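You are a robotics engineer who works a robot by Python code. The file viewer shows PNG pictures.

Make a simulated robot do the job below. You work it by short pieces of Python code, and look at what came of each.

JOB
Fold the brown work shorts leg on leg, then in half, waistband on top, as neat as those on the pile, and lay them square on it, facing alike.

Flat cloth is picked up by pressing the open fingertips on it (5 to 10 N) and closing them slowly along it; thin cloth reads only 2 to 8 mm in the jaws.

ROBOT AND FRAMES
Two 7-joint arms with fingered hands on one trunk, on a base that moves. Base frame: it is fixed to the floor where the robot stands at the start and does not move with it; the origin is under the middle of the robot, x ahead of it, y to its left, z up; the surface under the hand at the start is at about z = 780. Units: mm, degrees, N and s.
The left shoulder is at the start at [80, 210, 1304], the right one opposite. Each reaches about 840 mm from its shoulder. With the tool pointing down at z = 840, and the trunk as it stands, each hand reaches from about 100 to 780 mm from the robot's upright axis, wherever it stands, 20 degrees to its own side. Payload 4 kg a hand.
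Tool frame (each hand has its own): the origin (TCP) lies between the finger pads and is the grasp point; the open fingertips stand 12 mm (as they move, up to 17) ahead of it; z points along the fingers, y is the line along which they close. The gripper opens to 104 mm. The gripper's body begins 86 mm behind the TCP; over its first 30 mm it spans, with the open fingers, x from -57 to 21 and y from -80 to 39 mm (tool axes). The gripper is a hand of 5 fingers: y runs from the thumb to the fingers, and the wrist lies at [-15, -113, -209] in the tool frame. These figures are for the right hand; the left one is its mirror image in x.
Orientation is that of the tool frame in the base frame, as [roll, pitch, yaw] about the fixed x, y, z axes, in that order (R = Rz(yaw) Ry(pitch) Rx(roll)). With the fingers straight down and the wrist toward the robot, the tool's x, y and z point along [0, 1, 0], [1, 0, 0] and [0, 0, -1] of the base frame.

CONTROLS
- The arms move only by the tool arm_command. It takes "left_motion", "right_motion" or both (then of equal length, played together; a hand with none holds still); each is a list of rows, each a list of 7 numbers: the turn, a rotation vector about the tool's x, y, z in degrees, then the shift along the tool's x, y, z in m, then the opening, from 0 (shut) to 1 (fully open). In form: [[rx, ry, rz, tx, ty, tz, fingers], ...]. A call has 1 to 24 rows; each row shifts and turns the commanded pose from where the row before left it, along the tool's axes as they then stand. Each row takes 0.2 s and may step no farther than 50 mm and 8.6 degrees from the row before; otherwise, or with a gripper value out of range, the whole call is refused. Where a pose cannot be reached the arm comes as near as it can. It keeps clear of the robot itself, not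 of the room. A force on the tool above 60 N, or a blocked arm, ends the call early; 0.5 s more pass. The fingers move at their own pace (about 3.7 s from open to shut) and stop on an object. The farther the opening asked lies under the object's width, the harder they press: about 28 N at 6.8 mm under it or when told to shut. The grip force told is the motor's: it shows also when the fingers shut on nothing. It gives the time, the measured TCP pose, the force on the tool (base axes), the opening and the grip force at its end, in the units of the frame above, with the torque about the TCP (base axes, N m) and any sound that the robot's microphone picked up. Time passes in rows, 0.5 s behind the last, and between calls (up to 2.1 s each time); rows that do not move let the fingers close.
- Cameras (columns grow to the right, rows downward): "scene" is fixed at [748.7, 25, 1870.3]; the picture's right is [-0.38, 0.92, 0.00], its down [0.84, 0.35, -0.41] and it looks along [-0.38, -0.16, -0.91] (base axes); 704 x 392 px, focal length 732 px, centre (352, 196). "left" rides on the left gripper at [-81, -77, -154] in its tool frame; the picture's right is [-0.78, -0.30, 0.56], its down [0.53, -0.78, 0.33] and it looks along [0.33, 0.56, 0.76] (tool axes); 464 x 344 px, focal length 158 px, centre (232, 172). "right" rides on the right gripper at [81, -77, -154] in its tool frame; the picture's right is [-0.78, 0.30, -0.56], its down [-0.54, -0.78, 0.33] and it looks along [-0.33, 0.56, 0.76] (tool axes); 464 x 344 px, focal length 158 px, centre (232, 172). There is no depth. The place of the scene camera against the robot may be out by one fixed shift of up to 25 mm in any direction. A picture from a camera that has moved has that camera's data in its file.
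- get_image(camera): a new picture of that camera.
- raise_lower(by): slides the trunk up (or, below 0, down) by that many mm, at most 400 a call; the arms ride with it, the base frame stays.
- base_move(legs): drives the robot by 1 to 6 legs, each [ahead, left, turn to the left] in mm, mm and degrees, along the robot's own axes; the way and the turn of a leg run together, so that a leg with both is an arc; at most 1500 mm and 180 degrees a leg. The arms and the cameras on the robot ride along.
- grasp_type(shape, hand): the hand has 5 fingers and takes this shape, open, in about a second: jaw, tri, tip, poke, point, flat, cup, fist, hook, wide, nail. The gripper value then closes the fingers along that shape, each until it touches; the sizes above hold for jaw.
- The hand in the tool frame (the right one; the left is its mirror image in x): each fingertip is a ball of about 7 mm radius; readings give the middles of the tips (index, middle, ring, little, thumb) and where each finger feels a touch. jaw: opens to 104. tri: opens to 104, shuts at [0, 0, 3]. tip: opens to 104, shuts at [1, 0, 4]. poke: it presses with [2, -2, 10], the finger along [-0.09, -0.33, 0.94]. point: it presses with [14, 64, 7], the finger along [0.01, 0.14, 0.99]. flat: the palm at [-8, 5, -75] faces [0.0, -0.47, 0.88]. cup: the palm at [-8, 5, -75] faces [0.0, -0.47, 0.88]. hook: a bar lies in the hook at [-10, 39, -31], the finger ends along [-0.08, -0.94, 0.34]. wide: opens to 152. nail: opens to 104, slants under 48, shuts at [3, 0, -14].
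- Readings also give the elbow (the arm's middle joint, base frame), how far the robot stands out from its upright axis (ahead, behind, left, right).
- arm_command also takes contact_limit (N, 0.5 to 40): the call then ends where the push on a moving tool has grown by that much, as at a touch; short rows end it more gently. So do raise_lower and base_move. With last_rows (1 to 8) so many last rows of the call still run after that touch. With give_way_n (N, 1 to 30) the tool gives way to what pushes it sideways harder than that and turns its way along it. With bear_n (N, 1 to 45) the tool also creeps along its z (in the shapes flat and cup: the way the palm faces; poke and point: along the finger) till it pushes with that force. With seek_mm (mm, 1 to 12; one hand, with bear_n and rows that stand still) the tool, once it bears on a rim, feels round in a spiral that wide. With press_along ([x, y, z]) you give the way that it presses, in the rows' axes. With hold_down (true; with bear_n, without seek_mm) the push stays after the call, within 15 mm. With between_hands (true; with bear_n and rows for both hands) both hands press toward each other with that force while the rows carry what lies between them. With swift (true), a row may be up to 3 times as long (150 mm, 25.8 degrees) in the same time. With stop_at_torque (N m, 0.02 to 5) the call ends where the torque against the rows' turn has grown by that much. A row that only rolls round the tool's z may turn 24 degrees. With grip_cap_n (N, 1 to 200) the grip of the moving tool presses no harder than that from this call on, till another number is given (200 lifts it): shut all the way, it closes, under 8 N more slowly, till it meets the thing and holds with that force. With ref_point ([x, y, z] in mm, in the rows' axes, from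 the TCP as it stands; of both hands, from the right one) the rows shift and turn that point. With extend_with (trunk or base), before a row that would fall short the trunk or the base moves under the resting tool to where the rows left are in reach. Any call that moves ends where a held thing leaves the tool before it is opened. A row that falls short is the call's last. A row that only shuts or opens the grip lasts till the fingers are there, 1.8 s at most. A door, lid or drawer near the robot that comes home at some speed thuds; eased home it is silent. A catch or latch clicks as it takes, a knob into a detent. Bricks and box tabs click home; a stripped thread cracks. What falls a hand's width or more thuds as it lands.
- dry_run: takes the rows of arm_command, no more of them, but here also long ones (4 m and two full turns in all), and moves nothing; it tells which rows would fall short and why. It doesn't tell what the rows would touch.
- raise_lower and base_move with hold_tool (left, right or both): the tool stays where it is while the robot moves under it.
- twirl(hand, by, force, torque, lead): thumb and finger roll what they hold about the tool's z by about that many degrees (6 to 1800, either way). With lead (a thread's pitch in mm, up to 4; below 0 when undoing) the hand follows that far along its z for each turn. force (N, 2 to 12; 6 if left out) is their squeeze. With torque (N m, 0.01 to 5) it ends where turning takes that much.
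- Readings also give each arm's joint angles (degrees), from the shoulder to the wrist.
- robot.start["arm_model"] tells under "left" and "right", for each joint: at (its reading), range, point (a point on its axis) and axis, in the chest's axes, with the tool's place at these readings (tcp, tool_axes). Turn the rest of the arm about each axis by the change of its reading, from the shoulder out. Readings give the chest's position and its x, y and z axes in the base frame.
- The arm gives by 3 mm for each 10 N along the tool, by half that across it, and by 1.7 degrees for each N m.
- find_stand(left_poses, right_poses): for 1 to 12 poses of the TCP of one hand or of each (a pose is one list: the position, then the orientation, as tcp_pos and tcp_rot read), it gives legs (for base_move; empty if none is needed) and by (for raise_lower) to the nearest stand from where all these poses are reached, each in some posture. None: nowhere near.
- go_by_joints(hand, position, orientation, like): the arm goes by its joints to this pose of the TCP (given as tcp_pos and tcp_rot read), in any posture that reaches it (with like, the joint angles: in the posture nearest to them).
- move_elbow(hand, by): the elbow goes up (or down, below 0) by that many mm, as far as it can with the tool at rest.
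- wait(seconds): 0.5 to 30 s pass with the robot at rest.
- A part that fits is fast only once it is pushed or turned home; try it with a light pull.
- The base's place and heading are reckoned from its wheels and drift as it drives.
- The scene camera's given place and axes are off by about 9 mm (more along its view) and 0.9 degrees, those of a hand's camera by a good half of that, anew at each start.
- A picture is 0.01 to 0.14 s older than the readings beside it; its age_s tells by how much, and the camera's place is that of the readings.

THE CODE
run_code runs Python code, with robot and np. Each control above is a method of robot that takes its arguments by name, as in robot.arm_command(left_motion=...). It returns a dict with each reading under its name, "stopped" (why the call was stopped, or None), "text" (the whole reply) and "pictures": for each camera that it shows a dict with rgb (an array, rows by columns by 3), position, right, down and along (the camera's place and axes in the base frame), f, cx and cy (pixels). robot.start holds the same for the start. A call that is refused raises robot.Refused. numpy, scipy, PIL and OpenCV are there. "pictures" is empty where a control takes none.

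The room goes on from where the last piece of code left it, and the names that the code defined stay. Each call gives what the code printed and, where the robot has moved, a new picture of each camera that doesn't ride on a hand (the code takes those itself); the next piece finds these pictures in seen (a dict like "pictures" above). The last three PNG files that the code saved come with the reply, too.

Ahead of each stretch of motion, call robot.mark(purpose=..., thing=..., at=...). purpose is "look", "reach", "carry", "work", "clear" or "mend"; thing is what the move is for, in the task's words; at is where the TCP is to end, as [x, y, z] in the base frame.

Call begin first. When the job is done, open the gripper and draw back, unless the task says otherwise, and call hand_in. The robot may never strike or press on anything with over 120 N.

Request:
begin()

```text
The code runs in /workdir/runs/start0.
clock: 0.0
left_tcp_pos: [520.3, 15.5, 1063.8]
left_tcp_rot: [-179.9, -0.1, 90.0]
left_force: [0.0, 0.0, 0.0]
left_ft_torque: [0.0, 0.0, 0.0]
left_width: 103.6
left_gripper_force: 0.0
left_shape: jaw
left_fingertips: [[-5.4, 58.7, 3.6], [10.6, 58.8, 3.9], [28.1, 60.2, 0.1], [42.9, 56.3, -18.8], [-0.9, -59.5, 2.7]]
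left_joint angles: [-25.1, 37.5, -5.0, 96.0, -14.8, -100.2, 23.0]
left_elbow: [232.0, 141.0, 1054.0]
right_tcp_pos: [340.2, -260.2, 1064.5]
right_tcp_rot: [-179.9, -0.1, 89.9]
right_force: [0.0, 0.0, 0.0]
right_ft_torque: [0.0, 0.0, 0.0]
right_width: 103.6
right_gripper_force: 0.2
right_shape: jaw
right_fingertips: [[6.2, 57.8, 3.0], [-11.3, 58.9, 4.0], [-28.1, 59.1, -0.1], [-43.4, 57.1, -19.1], [-0.2, -59.3, 1.5]]
right_joint angles: [90.4, 25.3, -72.9, 141.3, 31.7, -105.4, 9.8]
right_elbow: [60.0, -333.0, 1030.0]
trunk travel left (down, up): [-679.0, 161.0]
robot x, y, heading: [0.8, -2.8, 0.1]
stands out: [600.0, 270.0, 300.0, 400.0]
chest position: [2.5, -1.1, 1303.6]
chest axes: [[1.0, 0.0, -0.0019], [0.0, 1.0, 0.0009], [0.0019, -0.0009, 1.0]]
at 0 s; pictures: scene
```

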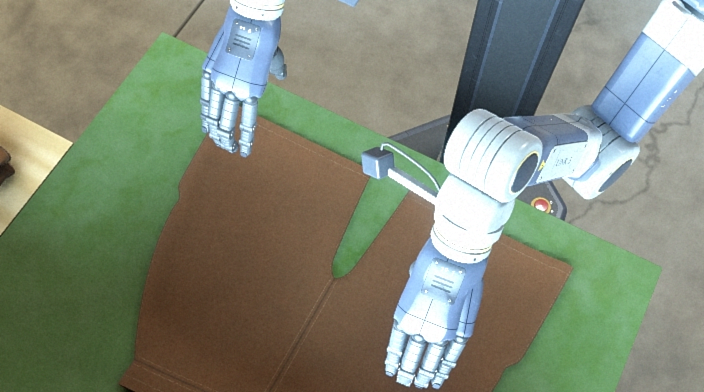

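```python
from PIL import Image
import json
print(robot.start.keys())
print(robot.start['text'][:3000])
pics={}
for c in ['scene','left','right']:
    r=robot.get_image(camera=c)
    p=r['pictures'][c]; pics[c]=p
    print(c,{k:v for k,v in p.items() if k!='rgb'})
    im=Image.fromarray(p['rgb']); im=im.resize((im.width*2,im.height*2),Image.LANCZOS); im.save(c+'.png')
print(robot.start['arm_model'])
```

```text
dict_keys(['stopped', 'text', 'clock', 'left_tcp_pos', 'left_tcp_rot', 'left_force', 'left_ft_torque', 'left_width', 'left_gripper_force', 'left_shape', 'left_fingertips', 'left_joint angles', 'left_elbow', 'right_tcp_pos', 'right_tcp_rot', 'right_force', 'right_ft_torque', 'right_width', 'right_gripper_force', 'right_shape', 'right_fingertips', 'right_joint angles', 'right_elbow', 'trunk travel left (down, up)', 'robot x, y, heading', 'stands out', 'chest position', 'chest axes', 'pictures', 'arm_model'])
clock: 0.0
left_tcp_pos: [520.3, 15.5, 1063.8]
left_tcp_rot: [-179.9, -0.1, 90.0]
left_force: [0.0, 0.0, 0.0]
left_ft_torque: [0.0, 0.0, 0.0]
left_width: 103.6
left_gripper_force: 0.0
left_shape: jaw
left_fingertips: [[-5.4, 58.7, 3.6], [10.6, 58.8, 3.9], [28.1, 60.2, 0.1], [42.9, 56.3, -18.8], [-0.9, -59.5, 2.7]]
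left_joint angles: [-25.1, 37.5, -5.0, 96.0, -14.8, -100.2, 23.0]
left_elbow: [232.0, 141.0, 1054.0]
right_tcp_pos: [340.2, -260.2, 1064.5]
right_tcp_rot: [-179.9, -0.1, 89.9]
right_force: [0.0, 0.0, 0.0]
right_ft_torque: [0.0, 0.0, 0.0]
right_width: 103.6
right_gripper_force: 0.2
right_shape: jaw
right_fingertips: [[6.2, 57.8, 3.0], [-11.3, 58.9, 4.0], [-28.1, 59.1, -0.1], [-43.4, 57.1, -19.1], [-0.2, -59.3, 1.5]]
right_joint angles: [90.4, 25.3, -72.9, 141.3, 31.7, -105.4, 9.8]
right_elbow: [60.0, -333.0, 1030.0]
trunk travel left (down, up): [-679.0, 161.0]
robot x, y, heading: [0.8, -2.8, 0.1]
stands out: [600.0, 270.0, 300.0, 400.0]
chest position: [2.5, -1.1, 1303.6]
chest axes: [[1.0, 0.0, -0.0019], [0.0, 1.0, 0.0009], [0.0019, -0.0009, 1.0]]
scene {'position': array([ 748.7,   25. , 1870.3]), 'right': array([-0.3806,  0.9247,  0.    ]), 'down': array([ 0.8425,  0.3468, -0.4122]), 'along': array([-0.3811, -0.1569, -0.9111]), 'f': 731.5, 'cx': 352.0, 'cy': 196.0, 'age_s': 0.071}
left {'position': array([ 444.5,  -66.1, 1217.6]), 'right': array([-0.2974, -0.7746, -0.5582]), 'down': array([-0.7776,  0.5357, -0.3293]), 'along': array([ 0.5541,  0.3361, -0.7617]), 'f': 158.4, 'cx': 232.0, 'cy': 172.0, 'age_s': 0.084}
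right {'position': array([ 264.7, -179.5, 1219.4]), 'right': array([ 0.2955, -0.778 ,  0.5545]), 'down': array([-0.7788, -0.5323, -0.3319]), 'along': array([ 0.5533, -0.3338, -0.7632]), 'f': 158.4, 'cx': 232.0, 'cy': 172.0, 'age_s': 0.081}
{'left': {'at': [-25.09, 37.53, -5.03, 95.98, -14.75, -100.16, 23.03], 'range': [[-107.0, 107.0], [-66.0, 124.0], [-147.0, 147.0], [2.0, 147.0], [-164.0, 164.0], [-115.0, 115.0], [-172.0, 172.0]], 'point': [[77.4, 211.2, 70.1], [77.5, 211.1, 0.1], [127.3, 187.8, -71.2], [229.9, 141.7, -249.6], [276.6, 110.8, -169.1], [402.2, 32.3, -28.9], [444.5, 32.3, -84.7]], 'axis': [[-0.0019, 0.0009, 1.0], [-0.424, -0.9056, 0.0], [-0.5532, 0.259, 0.7918], [-0.4853, -0.8727, -0.0536], [-0.6158, 0.3847, -0.6876], [-0.3113, -0.9205, -0.2363], [-0.6039, -0.0004, 0.7971]], 'slides': [False, False, False, False, False, False, False], 'tcp': [516.3, 17.4, -237.8], 'tool_axes': [[-0.0006, 1.0, 0.0], [1.0, 0.0006, 0.0026], [0.0026, 0.0, -1.0]]}, 'right': {'at': [90.42, 25.25, -72.88, 141.35, 31.67, -105.44, 9.77], 'range': [[-107.0, 107.0], [-66.0, 124.0], [-147.0, 147.0], [2.0, 147.0], [-164.0, 164.0], [-115.0, 115.0], [-172.0, 172.0]], 'point': [[77.4, -208.8, 70.4], [77.5, -208.9, 0.4], [77.4, -247.3, -80.9], [58.0, -331.6, -273.4], [100.4, -306.3, -188.6], [222.1, -273.1, -28.3], [264.4, -273.2, -84.1]], 'axis': [[0.0019, -0.0009, -1.0], [-1.0, 0.0074, -0.0019], [-0.0014, -0.4273, -0.9041], [-0.3015, -0.8618, 0.4079], [0.5966, 0.1632, 0.7858], [0.1339, -0.9856, 0.103], [0.6039, -0.0012, -0.797]], 'slides': [False, False, False, False, False, False, False], 'tcp': [336.2, -258.3, -237.3], 'tool_axes': [[0.0014, 1.0, -0.0005], [1.0, -0.0014, 0.0026], [0.0026, -0.0005, -1.0]]}}
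at 0 s; pictures: scene.png, left.png, right.png
```

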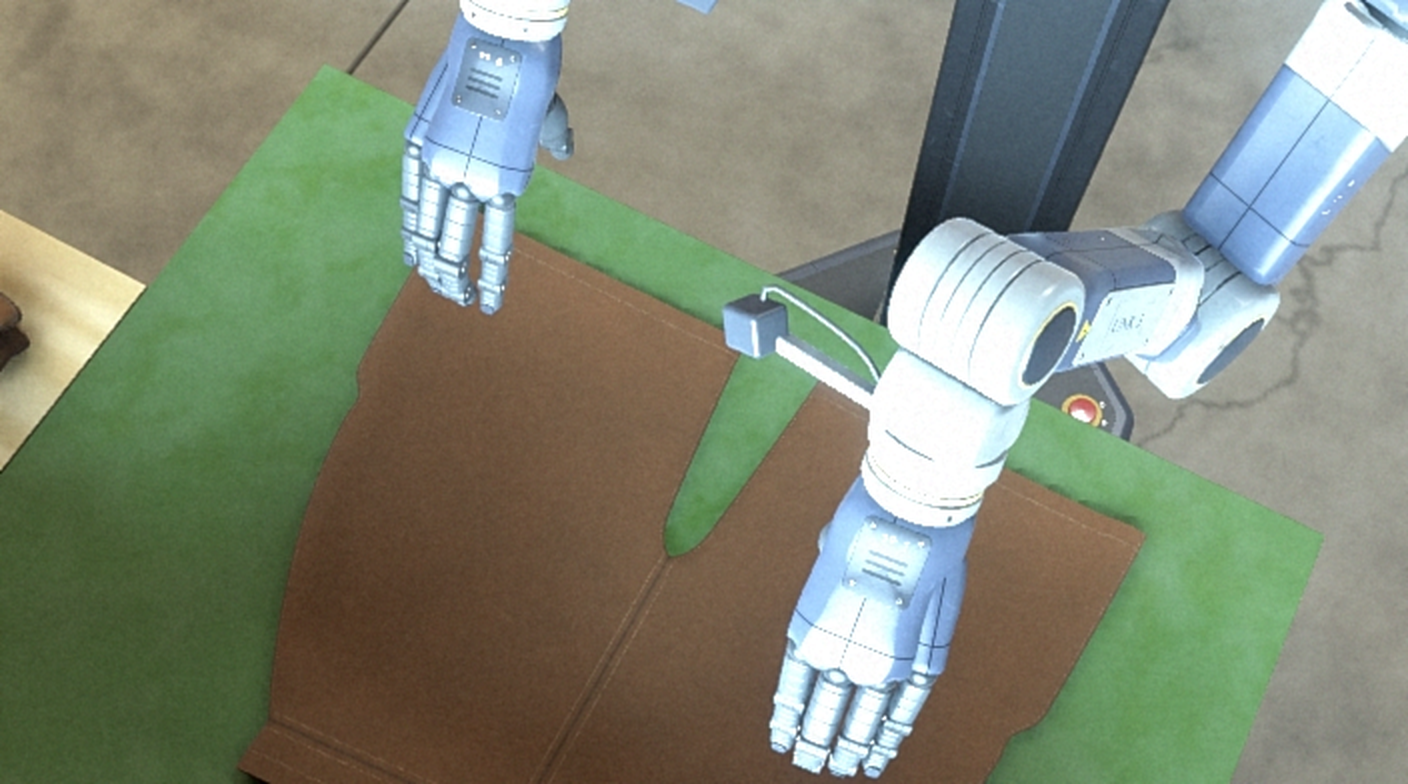

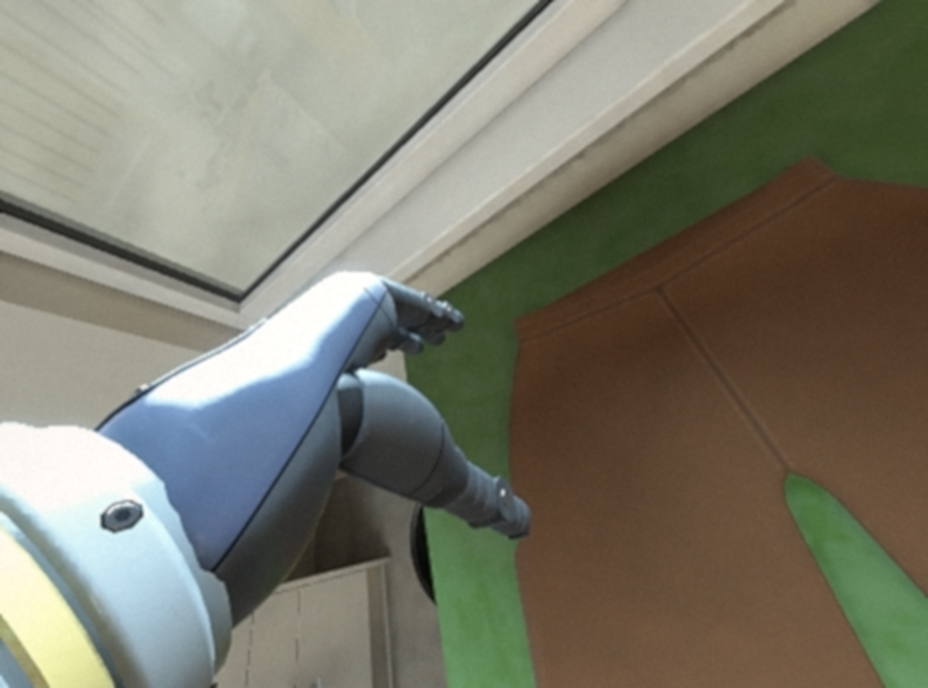

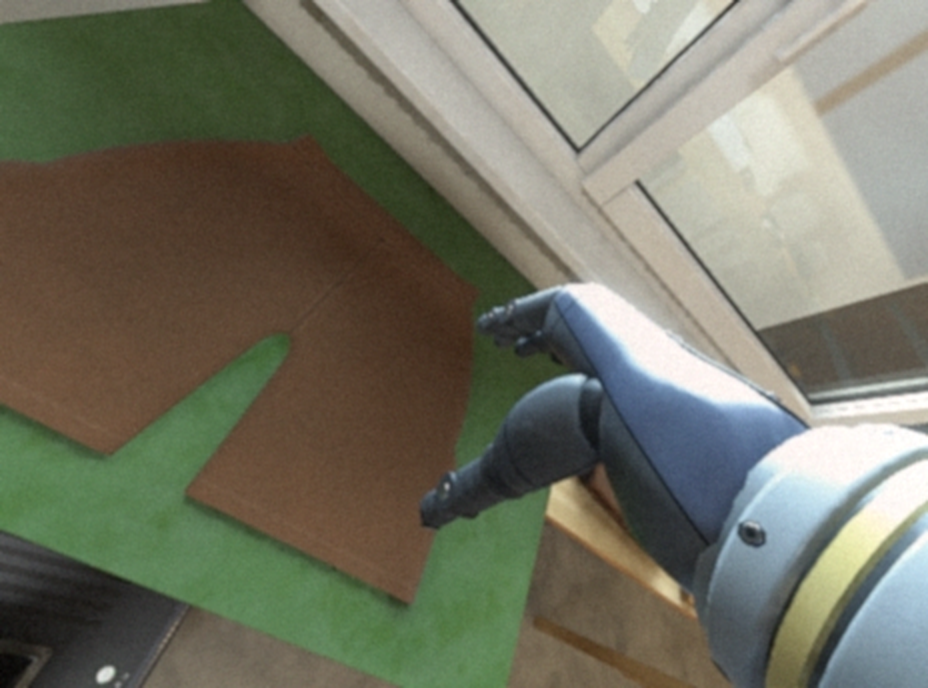

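```python
import cv2
from scipy.spatial.transform import Rotation as Rot
def ray(p,u,v):
    d=p['along']+p['right']*(u-p['cx'])/p['f']+p['down']*(v-p['cy'])/p['f']
    return d/np.linalg.norm(d)
def hit(p,u,v,z=780):
    d=ray(p,u,v); t=(z-p['position'][2])/d[2]; return p['position']+t*d
def proj(p,X):
    X=np.asarray(X,float)-p['position']
    zc=X@p['along']
    return np.stack([p['cx']+p['f']*(X@p['right'])/zc,p['cy']+p['f']*(X@p['down'])/zc],-1),zc
def ortho(p,z=780,xr=(100,1000),yr=(-900,600),s=1.0,grid=100):
    xs=np.arange(xr[1],xr[0],-1/s); ys=np.arange(yr[1],yr[0],-1/s)
    XX,YY=np.meshgrid(xs,ys,indexing='ij')
    uv,zc=proj(p,np.stack([XX,YY,np.full_like(XX,z)],-1))
    uv[zc<=0]=-10
    im=cv2.remap(p['rgb'],(uv[...,0]-0.5).astype(np.float32),(uv[...,1]-0.5).astype(np.float32),cv2.INTER_CUBIC)
    im=np.ascontiguousarray(im)
    if grid:
        ov=im.copy()
        for x in range(int(np.ceil(xr[0]/grid))*grid,xr[1]+1,grid):
            r=int((xr[1]-x)*s); cv2.line(ov,(0,r),(im.shape[1],r),(255,255,255),1); cv2.putText(im,str(x),(2,r-2),0,0.45,(255,255,0),1); cv2.putText(ov,str(x),(2,r-2),0,0.45,(255,255,0),1)
        for y in range(int(np.ceil(yr[0]/grid))*grid,yr[1]+1,grid):
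            c=int((yr[1]-y)*s); cv2.line(ov,(c,0),(c,im.shape[0]),(255,255,255),1); cv2.putText(im,str(y),(c+2,12),0,0.45,(255,255,0),1); cv2.putText(ov,str(y),(c+2,12),0,0.45,(255,255,0),1)
        im=cv2.addWeighted(im,0.75,ov,0.25,0)
    return im
def save(im,n): Image.fromarray(im).save(n)
for c in pics: save(ortho(pics[c]),'o_'+c+'.png')
pics0=dict(pics)
```

```text
at 0 s; pictures: o_scene.png, o_left.png, o_right.png
```

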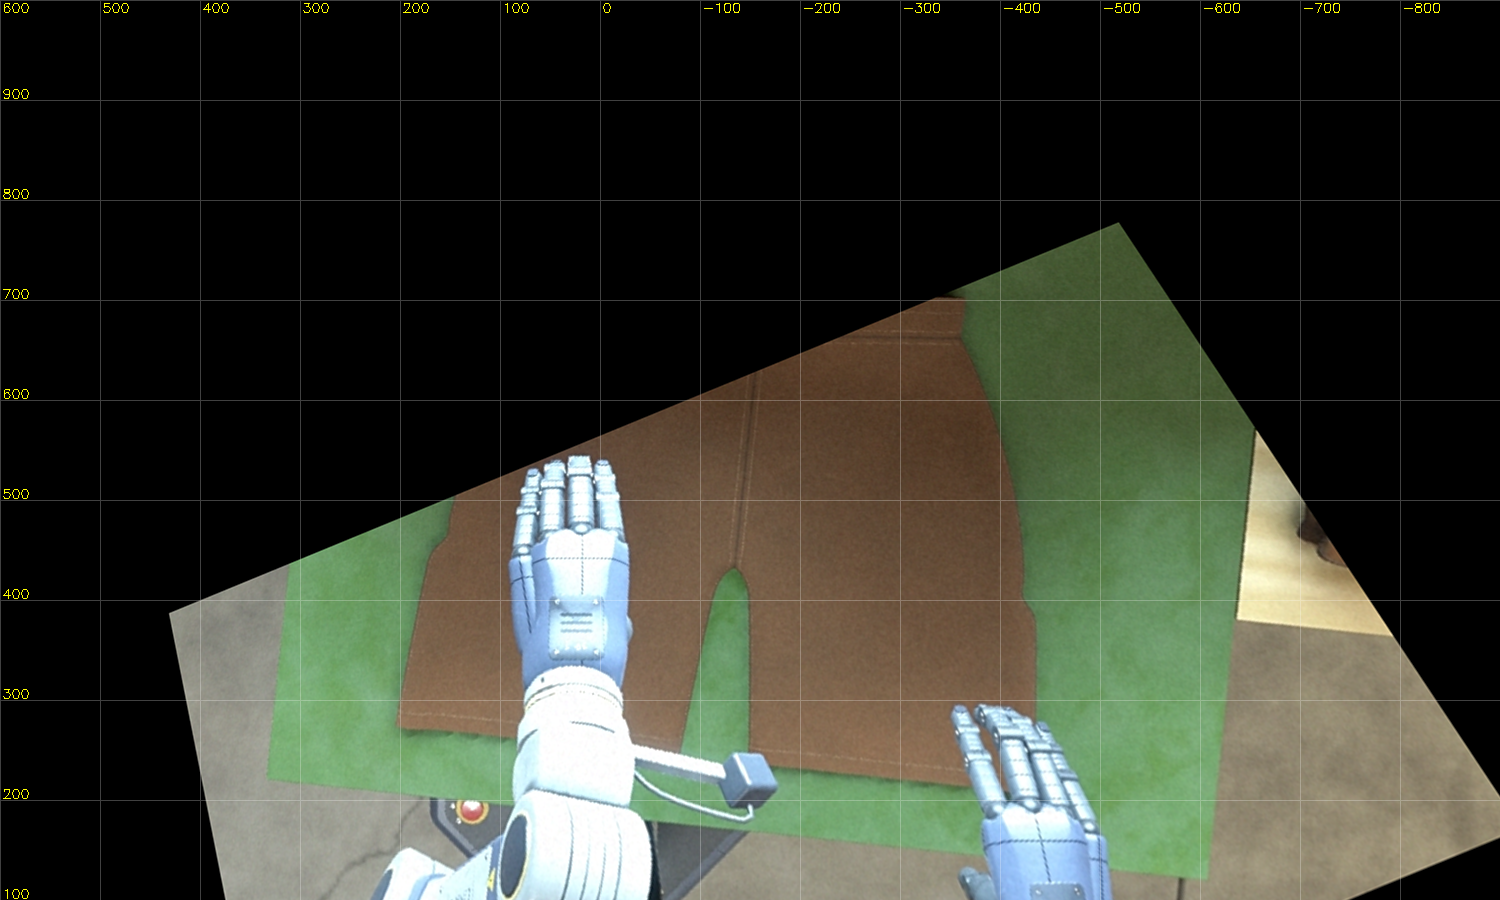

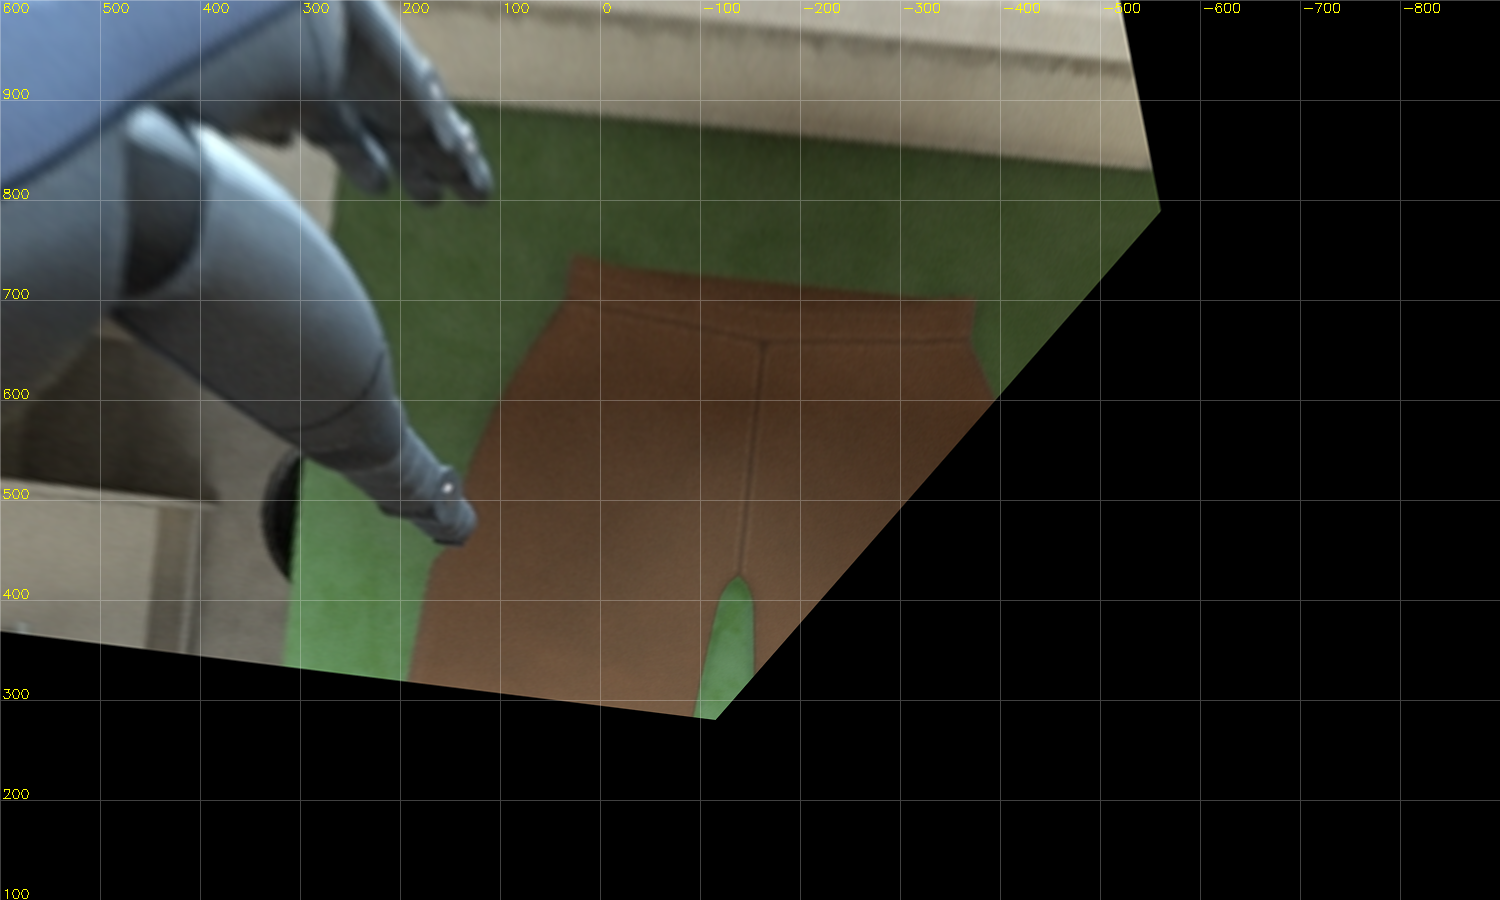

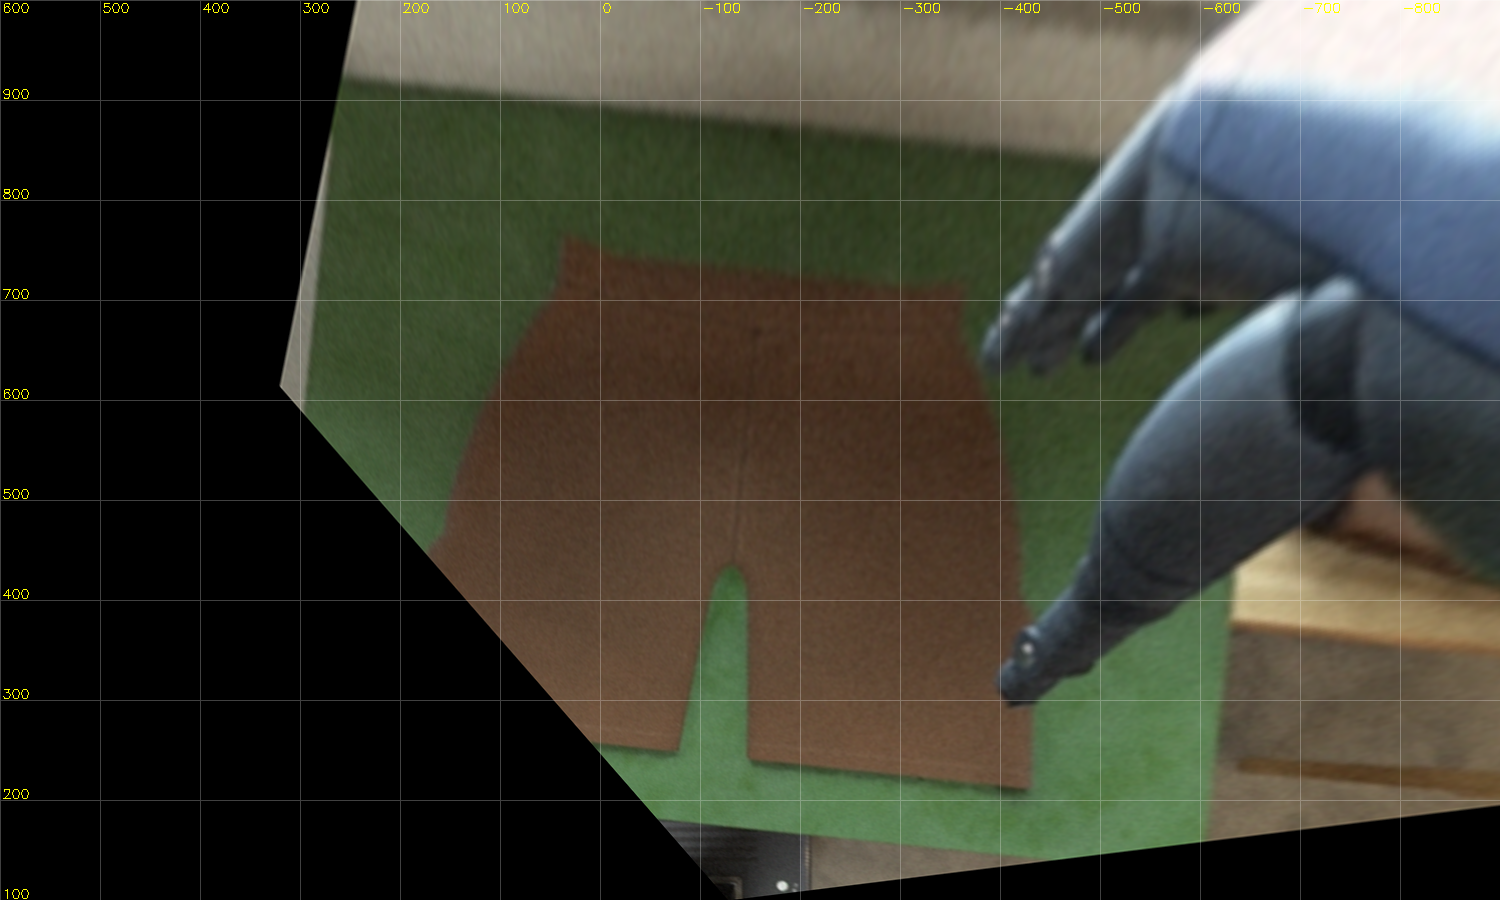

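```python
from scipy.spatial.transform import Slerp
S={'r':robot.start}
def upd(r):
    S['r']=r; return r
def RM(rpy): return Rot.from_euler('xyz',rpy,degrees=True)
def pose(h):
    r=S['r']; return np.array(r[h+'_tcp_pos'],float),RM(r[h+'_tcp_rot'])
def down(yaw,tilt=0,side=0):
    # fingers down, tool x at heading yaw; tilt about tool x, side about tool y
    return RM([180,0,yaw])*Rot.from_euler('x',tilt,degrees=True)*Rot.from_euler('y',side,degrees=True)
def rows_from(p0,R0,poses,grips):
    rows=[];p,R=np.array(p0,float),R0
    for (q,Q),g in zip(poses,grips):
        rv=(R.inv()*Q).as_rotvec(degrees=True); t=R.inv().apply(np.array(q)-p)/1000
        rows.append([*map(float,rv),*map(float,t),float(g)]); p,R=np.array(q,float),Q
    return rows
def ease(n,a=0.25):
    t=(np.arange(n)+0.5)/n
    v=np.minimum(1,np.minimum(t,1-t)/a) if a>0 else np.ones(n)
    s=np.cumsum(v); return s/s[-1]
def bez(P,s):
    P=[np.array(x,float) for x in P]
    while len(P)>1: P=[(1-s)*a+s*b for a,b in zip(P[:-1],P[1:])]
    return P[0]
def curve(P,R0,R1,n,a=0.25):
    ss=np.linspace(0,1,200); pts=np.array([bez(P,s) for s in ss]); L=np.r_[0,np.cumsum(np.linalg.norm(np.diff(pts,axis=0),axis=1))]
    rv=(R0.inv()*R1).as_rotvec(); out=[]
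    for s in ease(n,a):
        u=np.interp(s*L[-1],L,ss) if L[-1]>1e-6 else s
        out.append((bez(P,u),R0*Rot.from_rotvec(rv*s)))
    return out
def chk(rows):
    a=np.array(rows); return round(np.linalg.norm(a[:,:3],axis=1).max(),2),round(np.linalg.norm(a[:,3:6],axis=1).max()*1000,1),len(rows)
def show(r):
    print('stopped',r['stopped'],'clock',r['clock'])
    for h in ['left','right']:
        print(h,*[f"{k}={r[h+'_'+k]}" for k in ['tcp_pos','tcp_rot','force','width','gripper_force','joint angles','elbow'] if h+'_'+k in r])
    print('base',r['robot x, y, heading'],'chest',r['chest position'])
def snap(c):
    return robot.get_image(camera=c)['pictures'][c]
def big(p,n,k=2):
    im=Image.fromarray(p['rgb']); im.resize((im.width*k,im.height*k),Image.LANCZOS).save(n)
p0,R0=pose('right')
tp=np.array([380,-690,1090.]); 
rows=rows_from(p0,R0,curve([p0,tp],R0,down(10),14),[1]*14)
print(chk(rows))
print(robot.dry_run(right_motion=rows)['text'])
```

```text
(np.float64(7.56), np.float64(40.9), 14)
every row is in reach
right fingertips at the last pose, as now bent (base frame): [[395.0, -745.0, 1088.0], [378.0, -749.0, 1087.0], [361.0, -752.0, 1091.0], [346.0, -753.0, 1110.0], [368.0, -631.0, 1089.0]]
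at 0 s; pictures: scene
```

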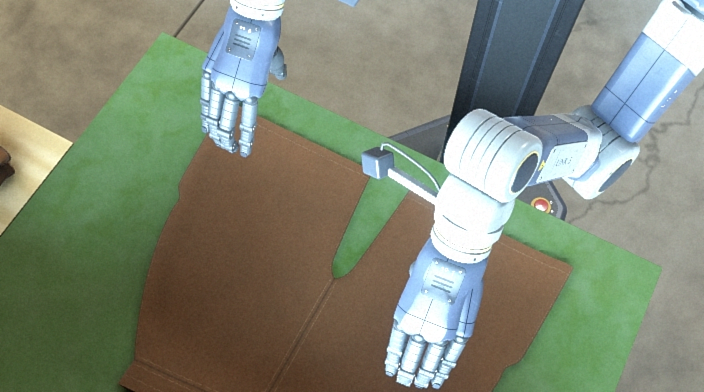

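```python
robot.mark(purpose="look",thing="the pile",at=[380,-690,1090])
r=upd(robot.arm_command(right_motion=rows)); show(r)
pl=snap('right'); big(pl,'right.png',3)
save(ortho(pl,z=810,xr=(200,950),yr=(-1300,-450),s=1.4),'o_right.png')
```

```text
stopped None clock 4.1
left tcp_pos=[520.5, 15.6, 1063.7] tcp_rot=[-179.9, -0.2, 90.0] force=[0.0, 0.4, 0.0] width=103.6 gripper_force=0.1 joint angles=[-25.0, 37.5, -5.0, 96.1, -14.7, -100.3, 22.9] elbow=[232.0, 141.0, 1053.0]
right tcp_pos=[379.0, -688.8, 1090.8] tcp_rot=[179.9, 0.0, 10.0] force=[2.0, -1.0, 0.2] width=103.6 gripper_force=0.0 joint angles=[78.8, 60.1, -42.4, 75.2, 14.8, -92.9, 41.7] elbow=[116.0, -461.0, 1141.0]
base [0.8, -2.8, 0.1] chest [2.8, -2.3, 1303.3]
at 4 s; pictures: scene, right.png, o_right.png
```

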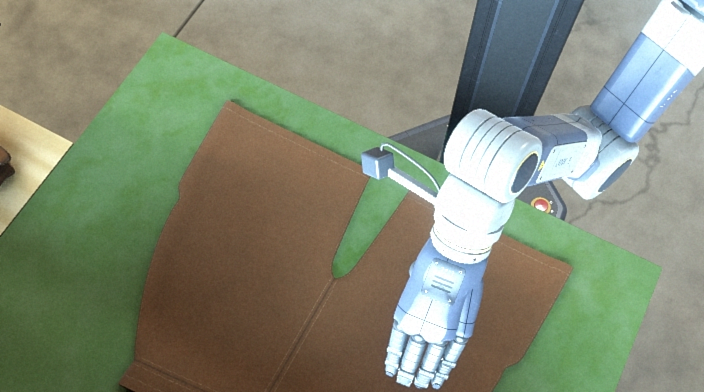

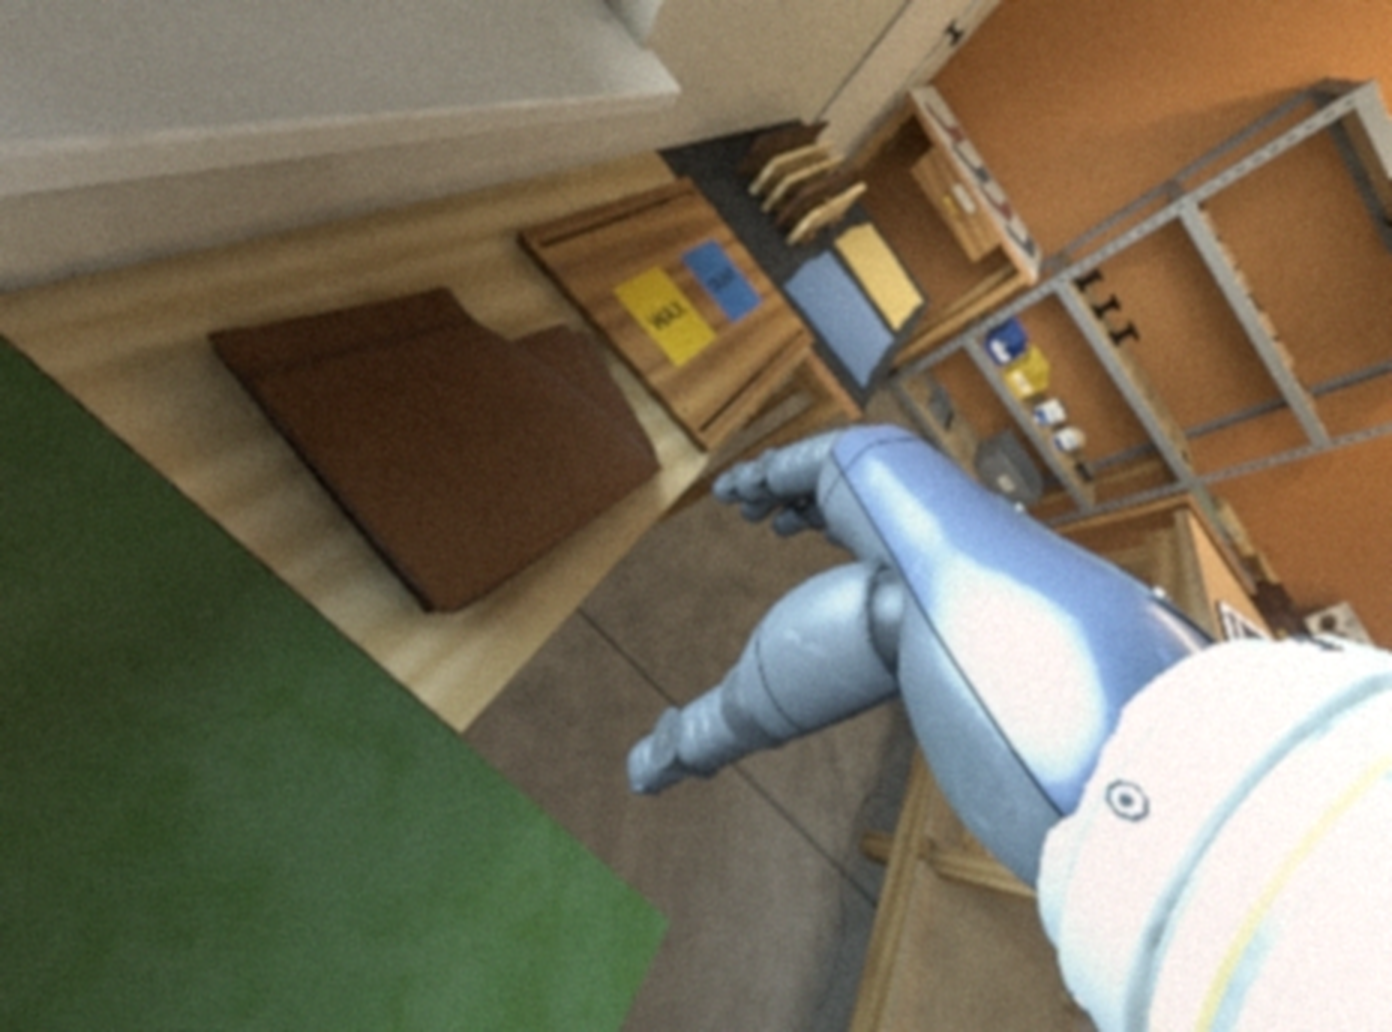

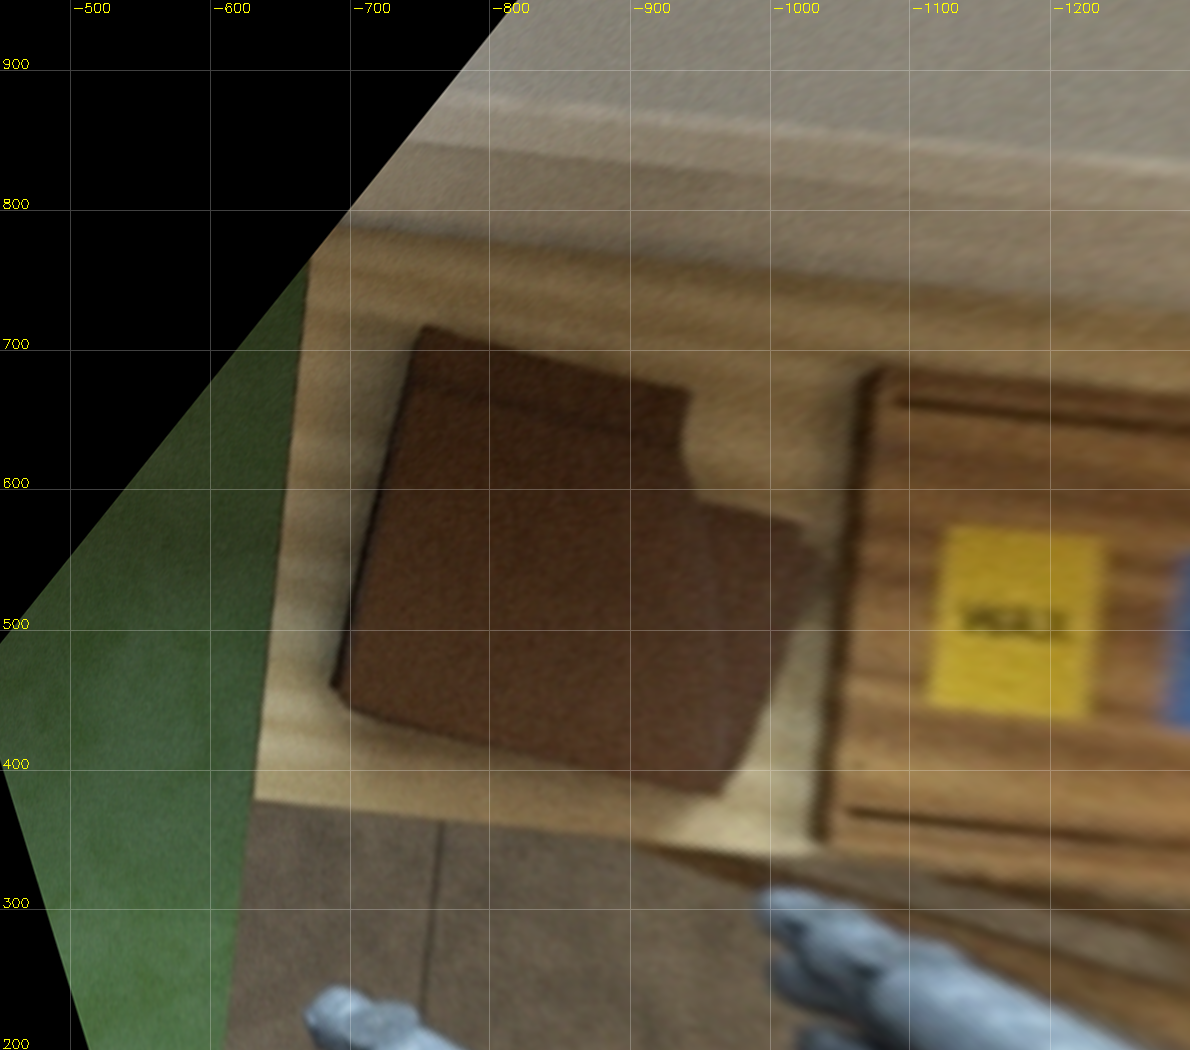

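```python
def avg(c,n=8):
    ps=[snap(c) for _ in range(n)]
    p=dict(ps[0]); p['f32']=np.mean([q['rgb'].astype(np.float32) for q in ps],0); p['rgb']=p['f32'].round().astype(np.uint8); return p
def gam(p,g=0.6,k=1.3):
    q=dict(p); f=p.get('f32',p['rgb'].astype(np.float32)); q['rgb']=np.clip(255*k*(f/255)**g,0,255).astype(np.uint8); return q
pl=avg('right',12); ps1=avg('scene',6)
save(ortho(gam(pl,0.8,1.9),z=810,xr=(330,780),yr=(-1100,-620),s=2.4),'o_right.png')
def crop(p,box,k,n):
    Image.fromarray(p['rgb']).crop(box).resize(((box[2]-box[0])*k,(box[3]-box[1])*k),Image.BICUBIC).save(n)
crop(gam(pl,0.8,1.8),(55,80,245,220),7,'c1.png')
crop(gam(ps1,0.7,1.1),(0,100,100,240),8,'c2.png')
print(pl['position'])
```

```text
[ 447.  -599.3 1245.3]
at 4 s; pictures: o_right.png, c1.png, c2.png
```

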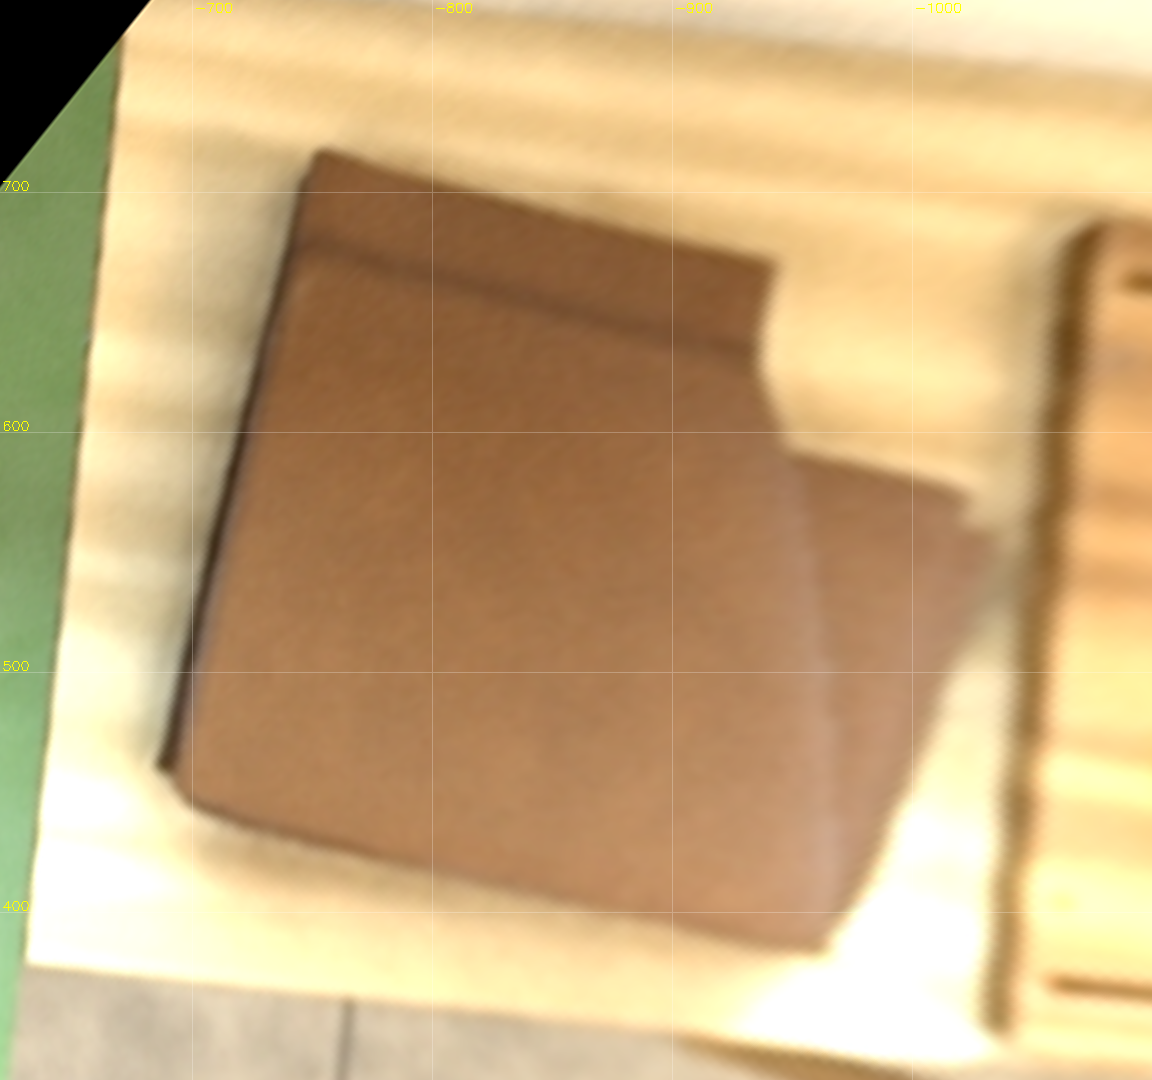

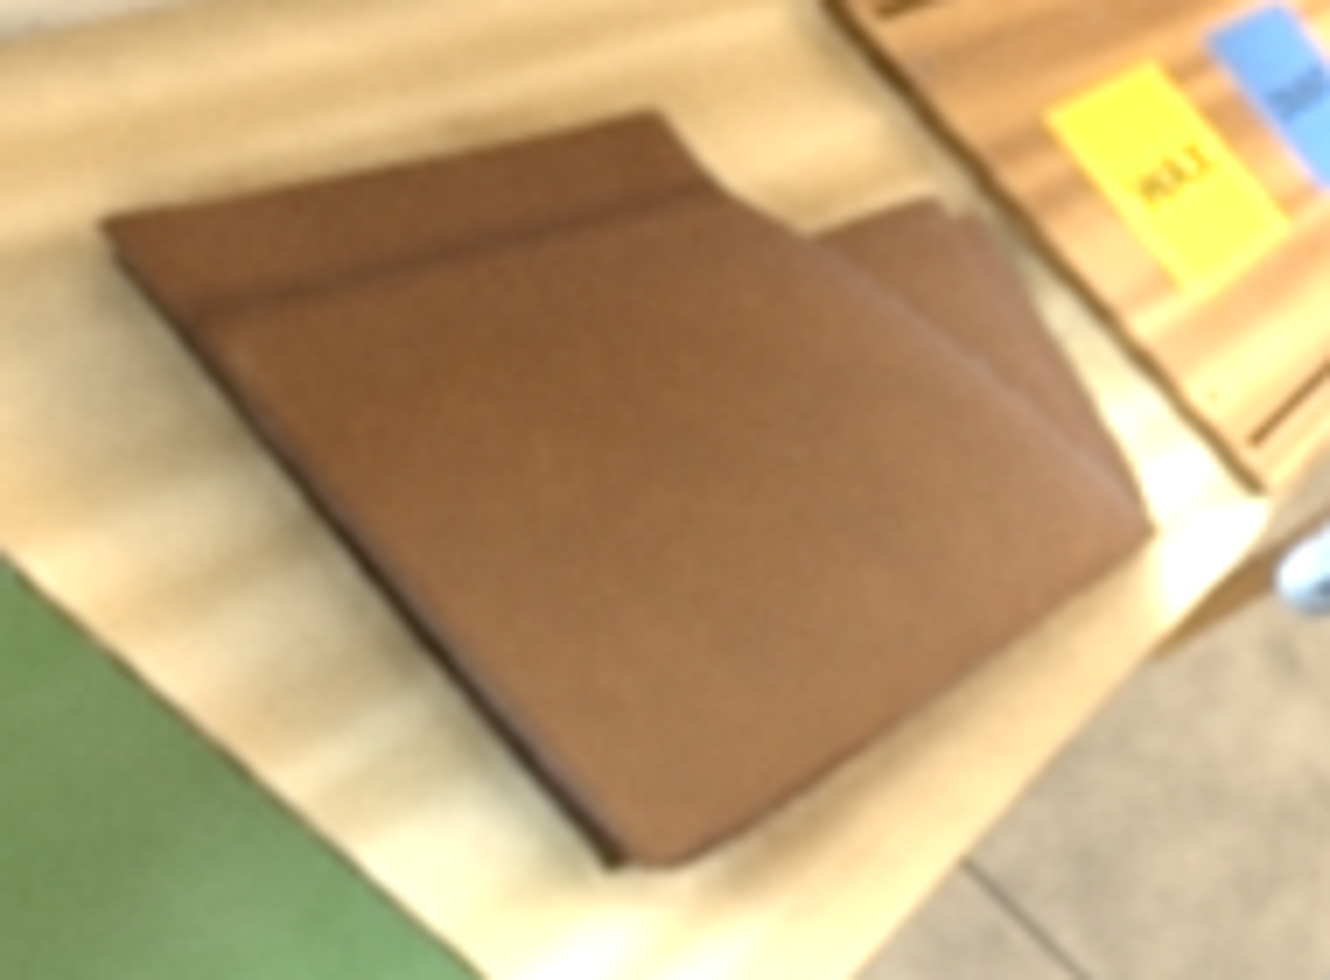

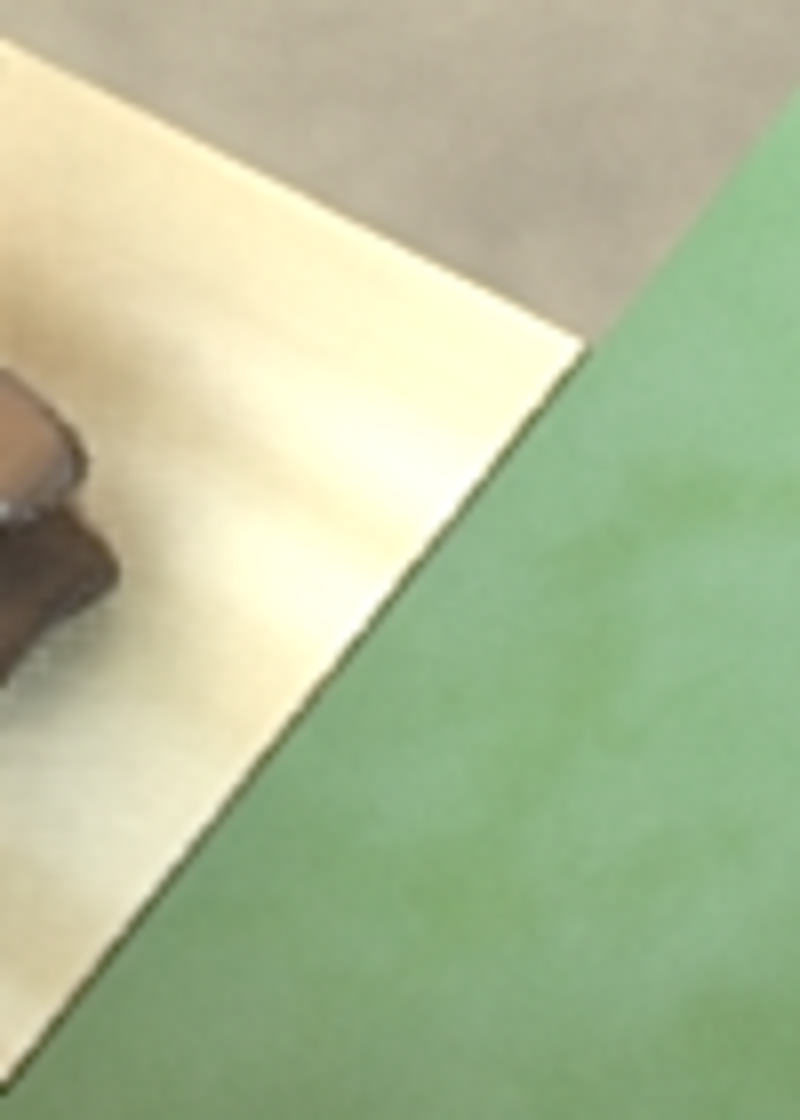

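```python
def tri(obs):
    A=np.zeros((3,3));b=np.zeros(3)
    for p,u,v in obs:
        d=ray(p,u,v);M=np.eye(3)-np.outer(d,d);A+=M;b+=M@p['position']
    X=np.linalg.solve(A,b)
    return X.round(1),[round(float(np.linalg.norm(np.cross(X-p['position'],ray(p,u,v)))),1) for p,u,v in obs]
print('side table corner',tri([(ps1,73.2,143),(pl,460/3,733/3),(pics0['right'],546/2,513/2)]))
print('green corner',tri([(ps1,163,33),(pl,667/3,925/3)]))
print('pile top corner',tri([(ps1,10.5,157),(pl,149.3,203.1)]))
print('pile low corner',tri([(ps1,14.8,171),(pl,142.4,204)]))
print('bench foot',hit(pl,865/3,845/3,0),'bench edge at 780/900',hit(pl,915/3,750/3,780),hit(pl,850/3,1030/3,780),hit(pl,915/3,750/3,300),hit(pl,850/3,1030/3,300))
print('shelf foot',hit(pl,895/3,380/3,0),hit(pl,865/3,420/3,0))
pL0=avg('left',8)
save(ortho(gam(ps1,0.8,1.2),z=788,xr=(150,800),yr=(-500,260),s=1.8,grid=50),'o_scene.png')
save(ortho(gam(pL0,0.7,1.4),z=788,xr=(150,800),yr=(-500,260),s=1.8,grid=50),'o_left.png')
save(ortho(pl,z=0,xr=(-900,900),yr=(-2600,-400),s=0.55,grid=200),'o_floor.png')
```

```text
side table corner (array([ 380.3, -633.1,  781.4]), [2.5, 4.2, 3.5])
green corner (array([ 127.3, -599.4,  789.5]), [0.6, 0.6])
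pile top corner (array([ 451.5, -697.8,  810.4]), [1.4, 1.4])
pile low corner (array([ 463.4, -692.5,  786.4]), [2.5, 2.5])
bench foot [-1038.50243085 -1057.01853122     0.        ] bench edge at 780/900 [-172.10494025 -927.35139935  780.        ] [-137.74646538 -607.21775456  780.        ] [ -810.76896631 -1265.76676941   300.        ] [-740.96654572 -615.38565095  300.        ]
shelf foot [ -540.25056949 -3410.90800411     0.        ] [ -441.33678144 -2842.78366793     0.        ]
at 4 s; pictures: o_scene.png, o_left.png, o_floor.png
```

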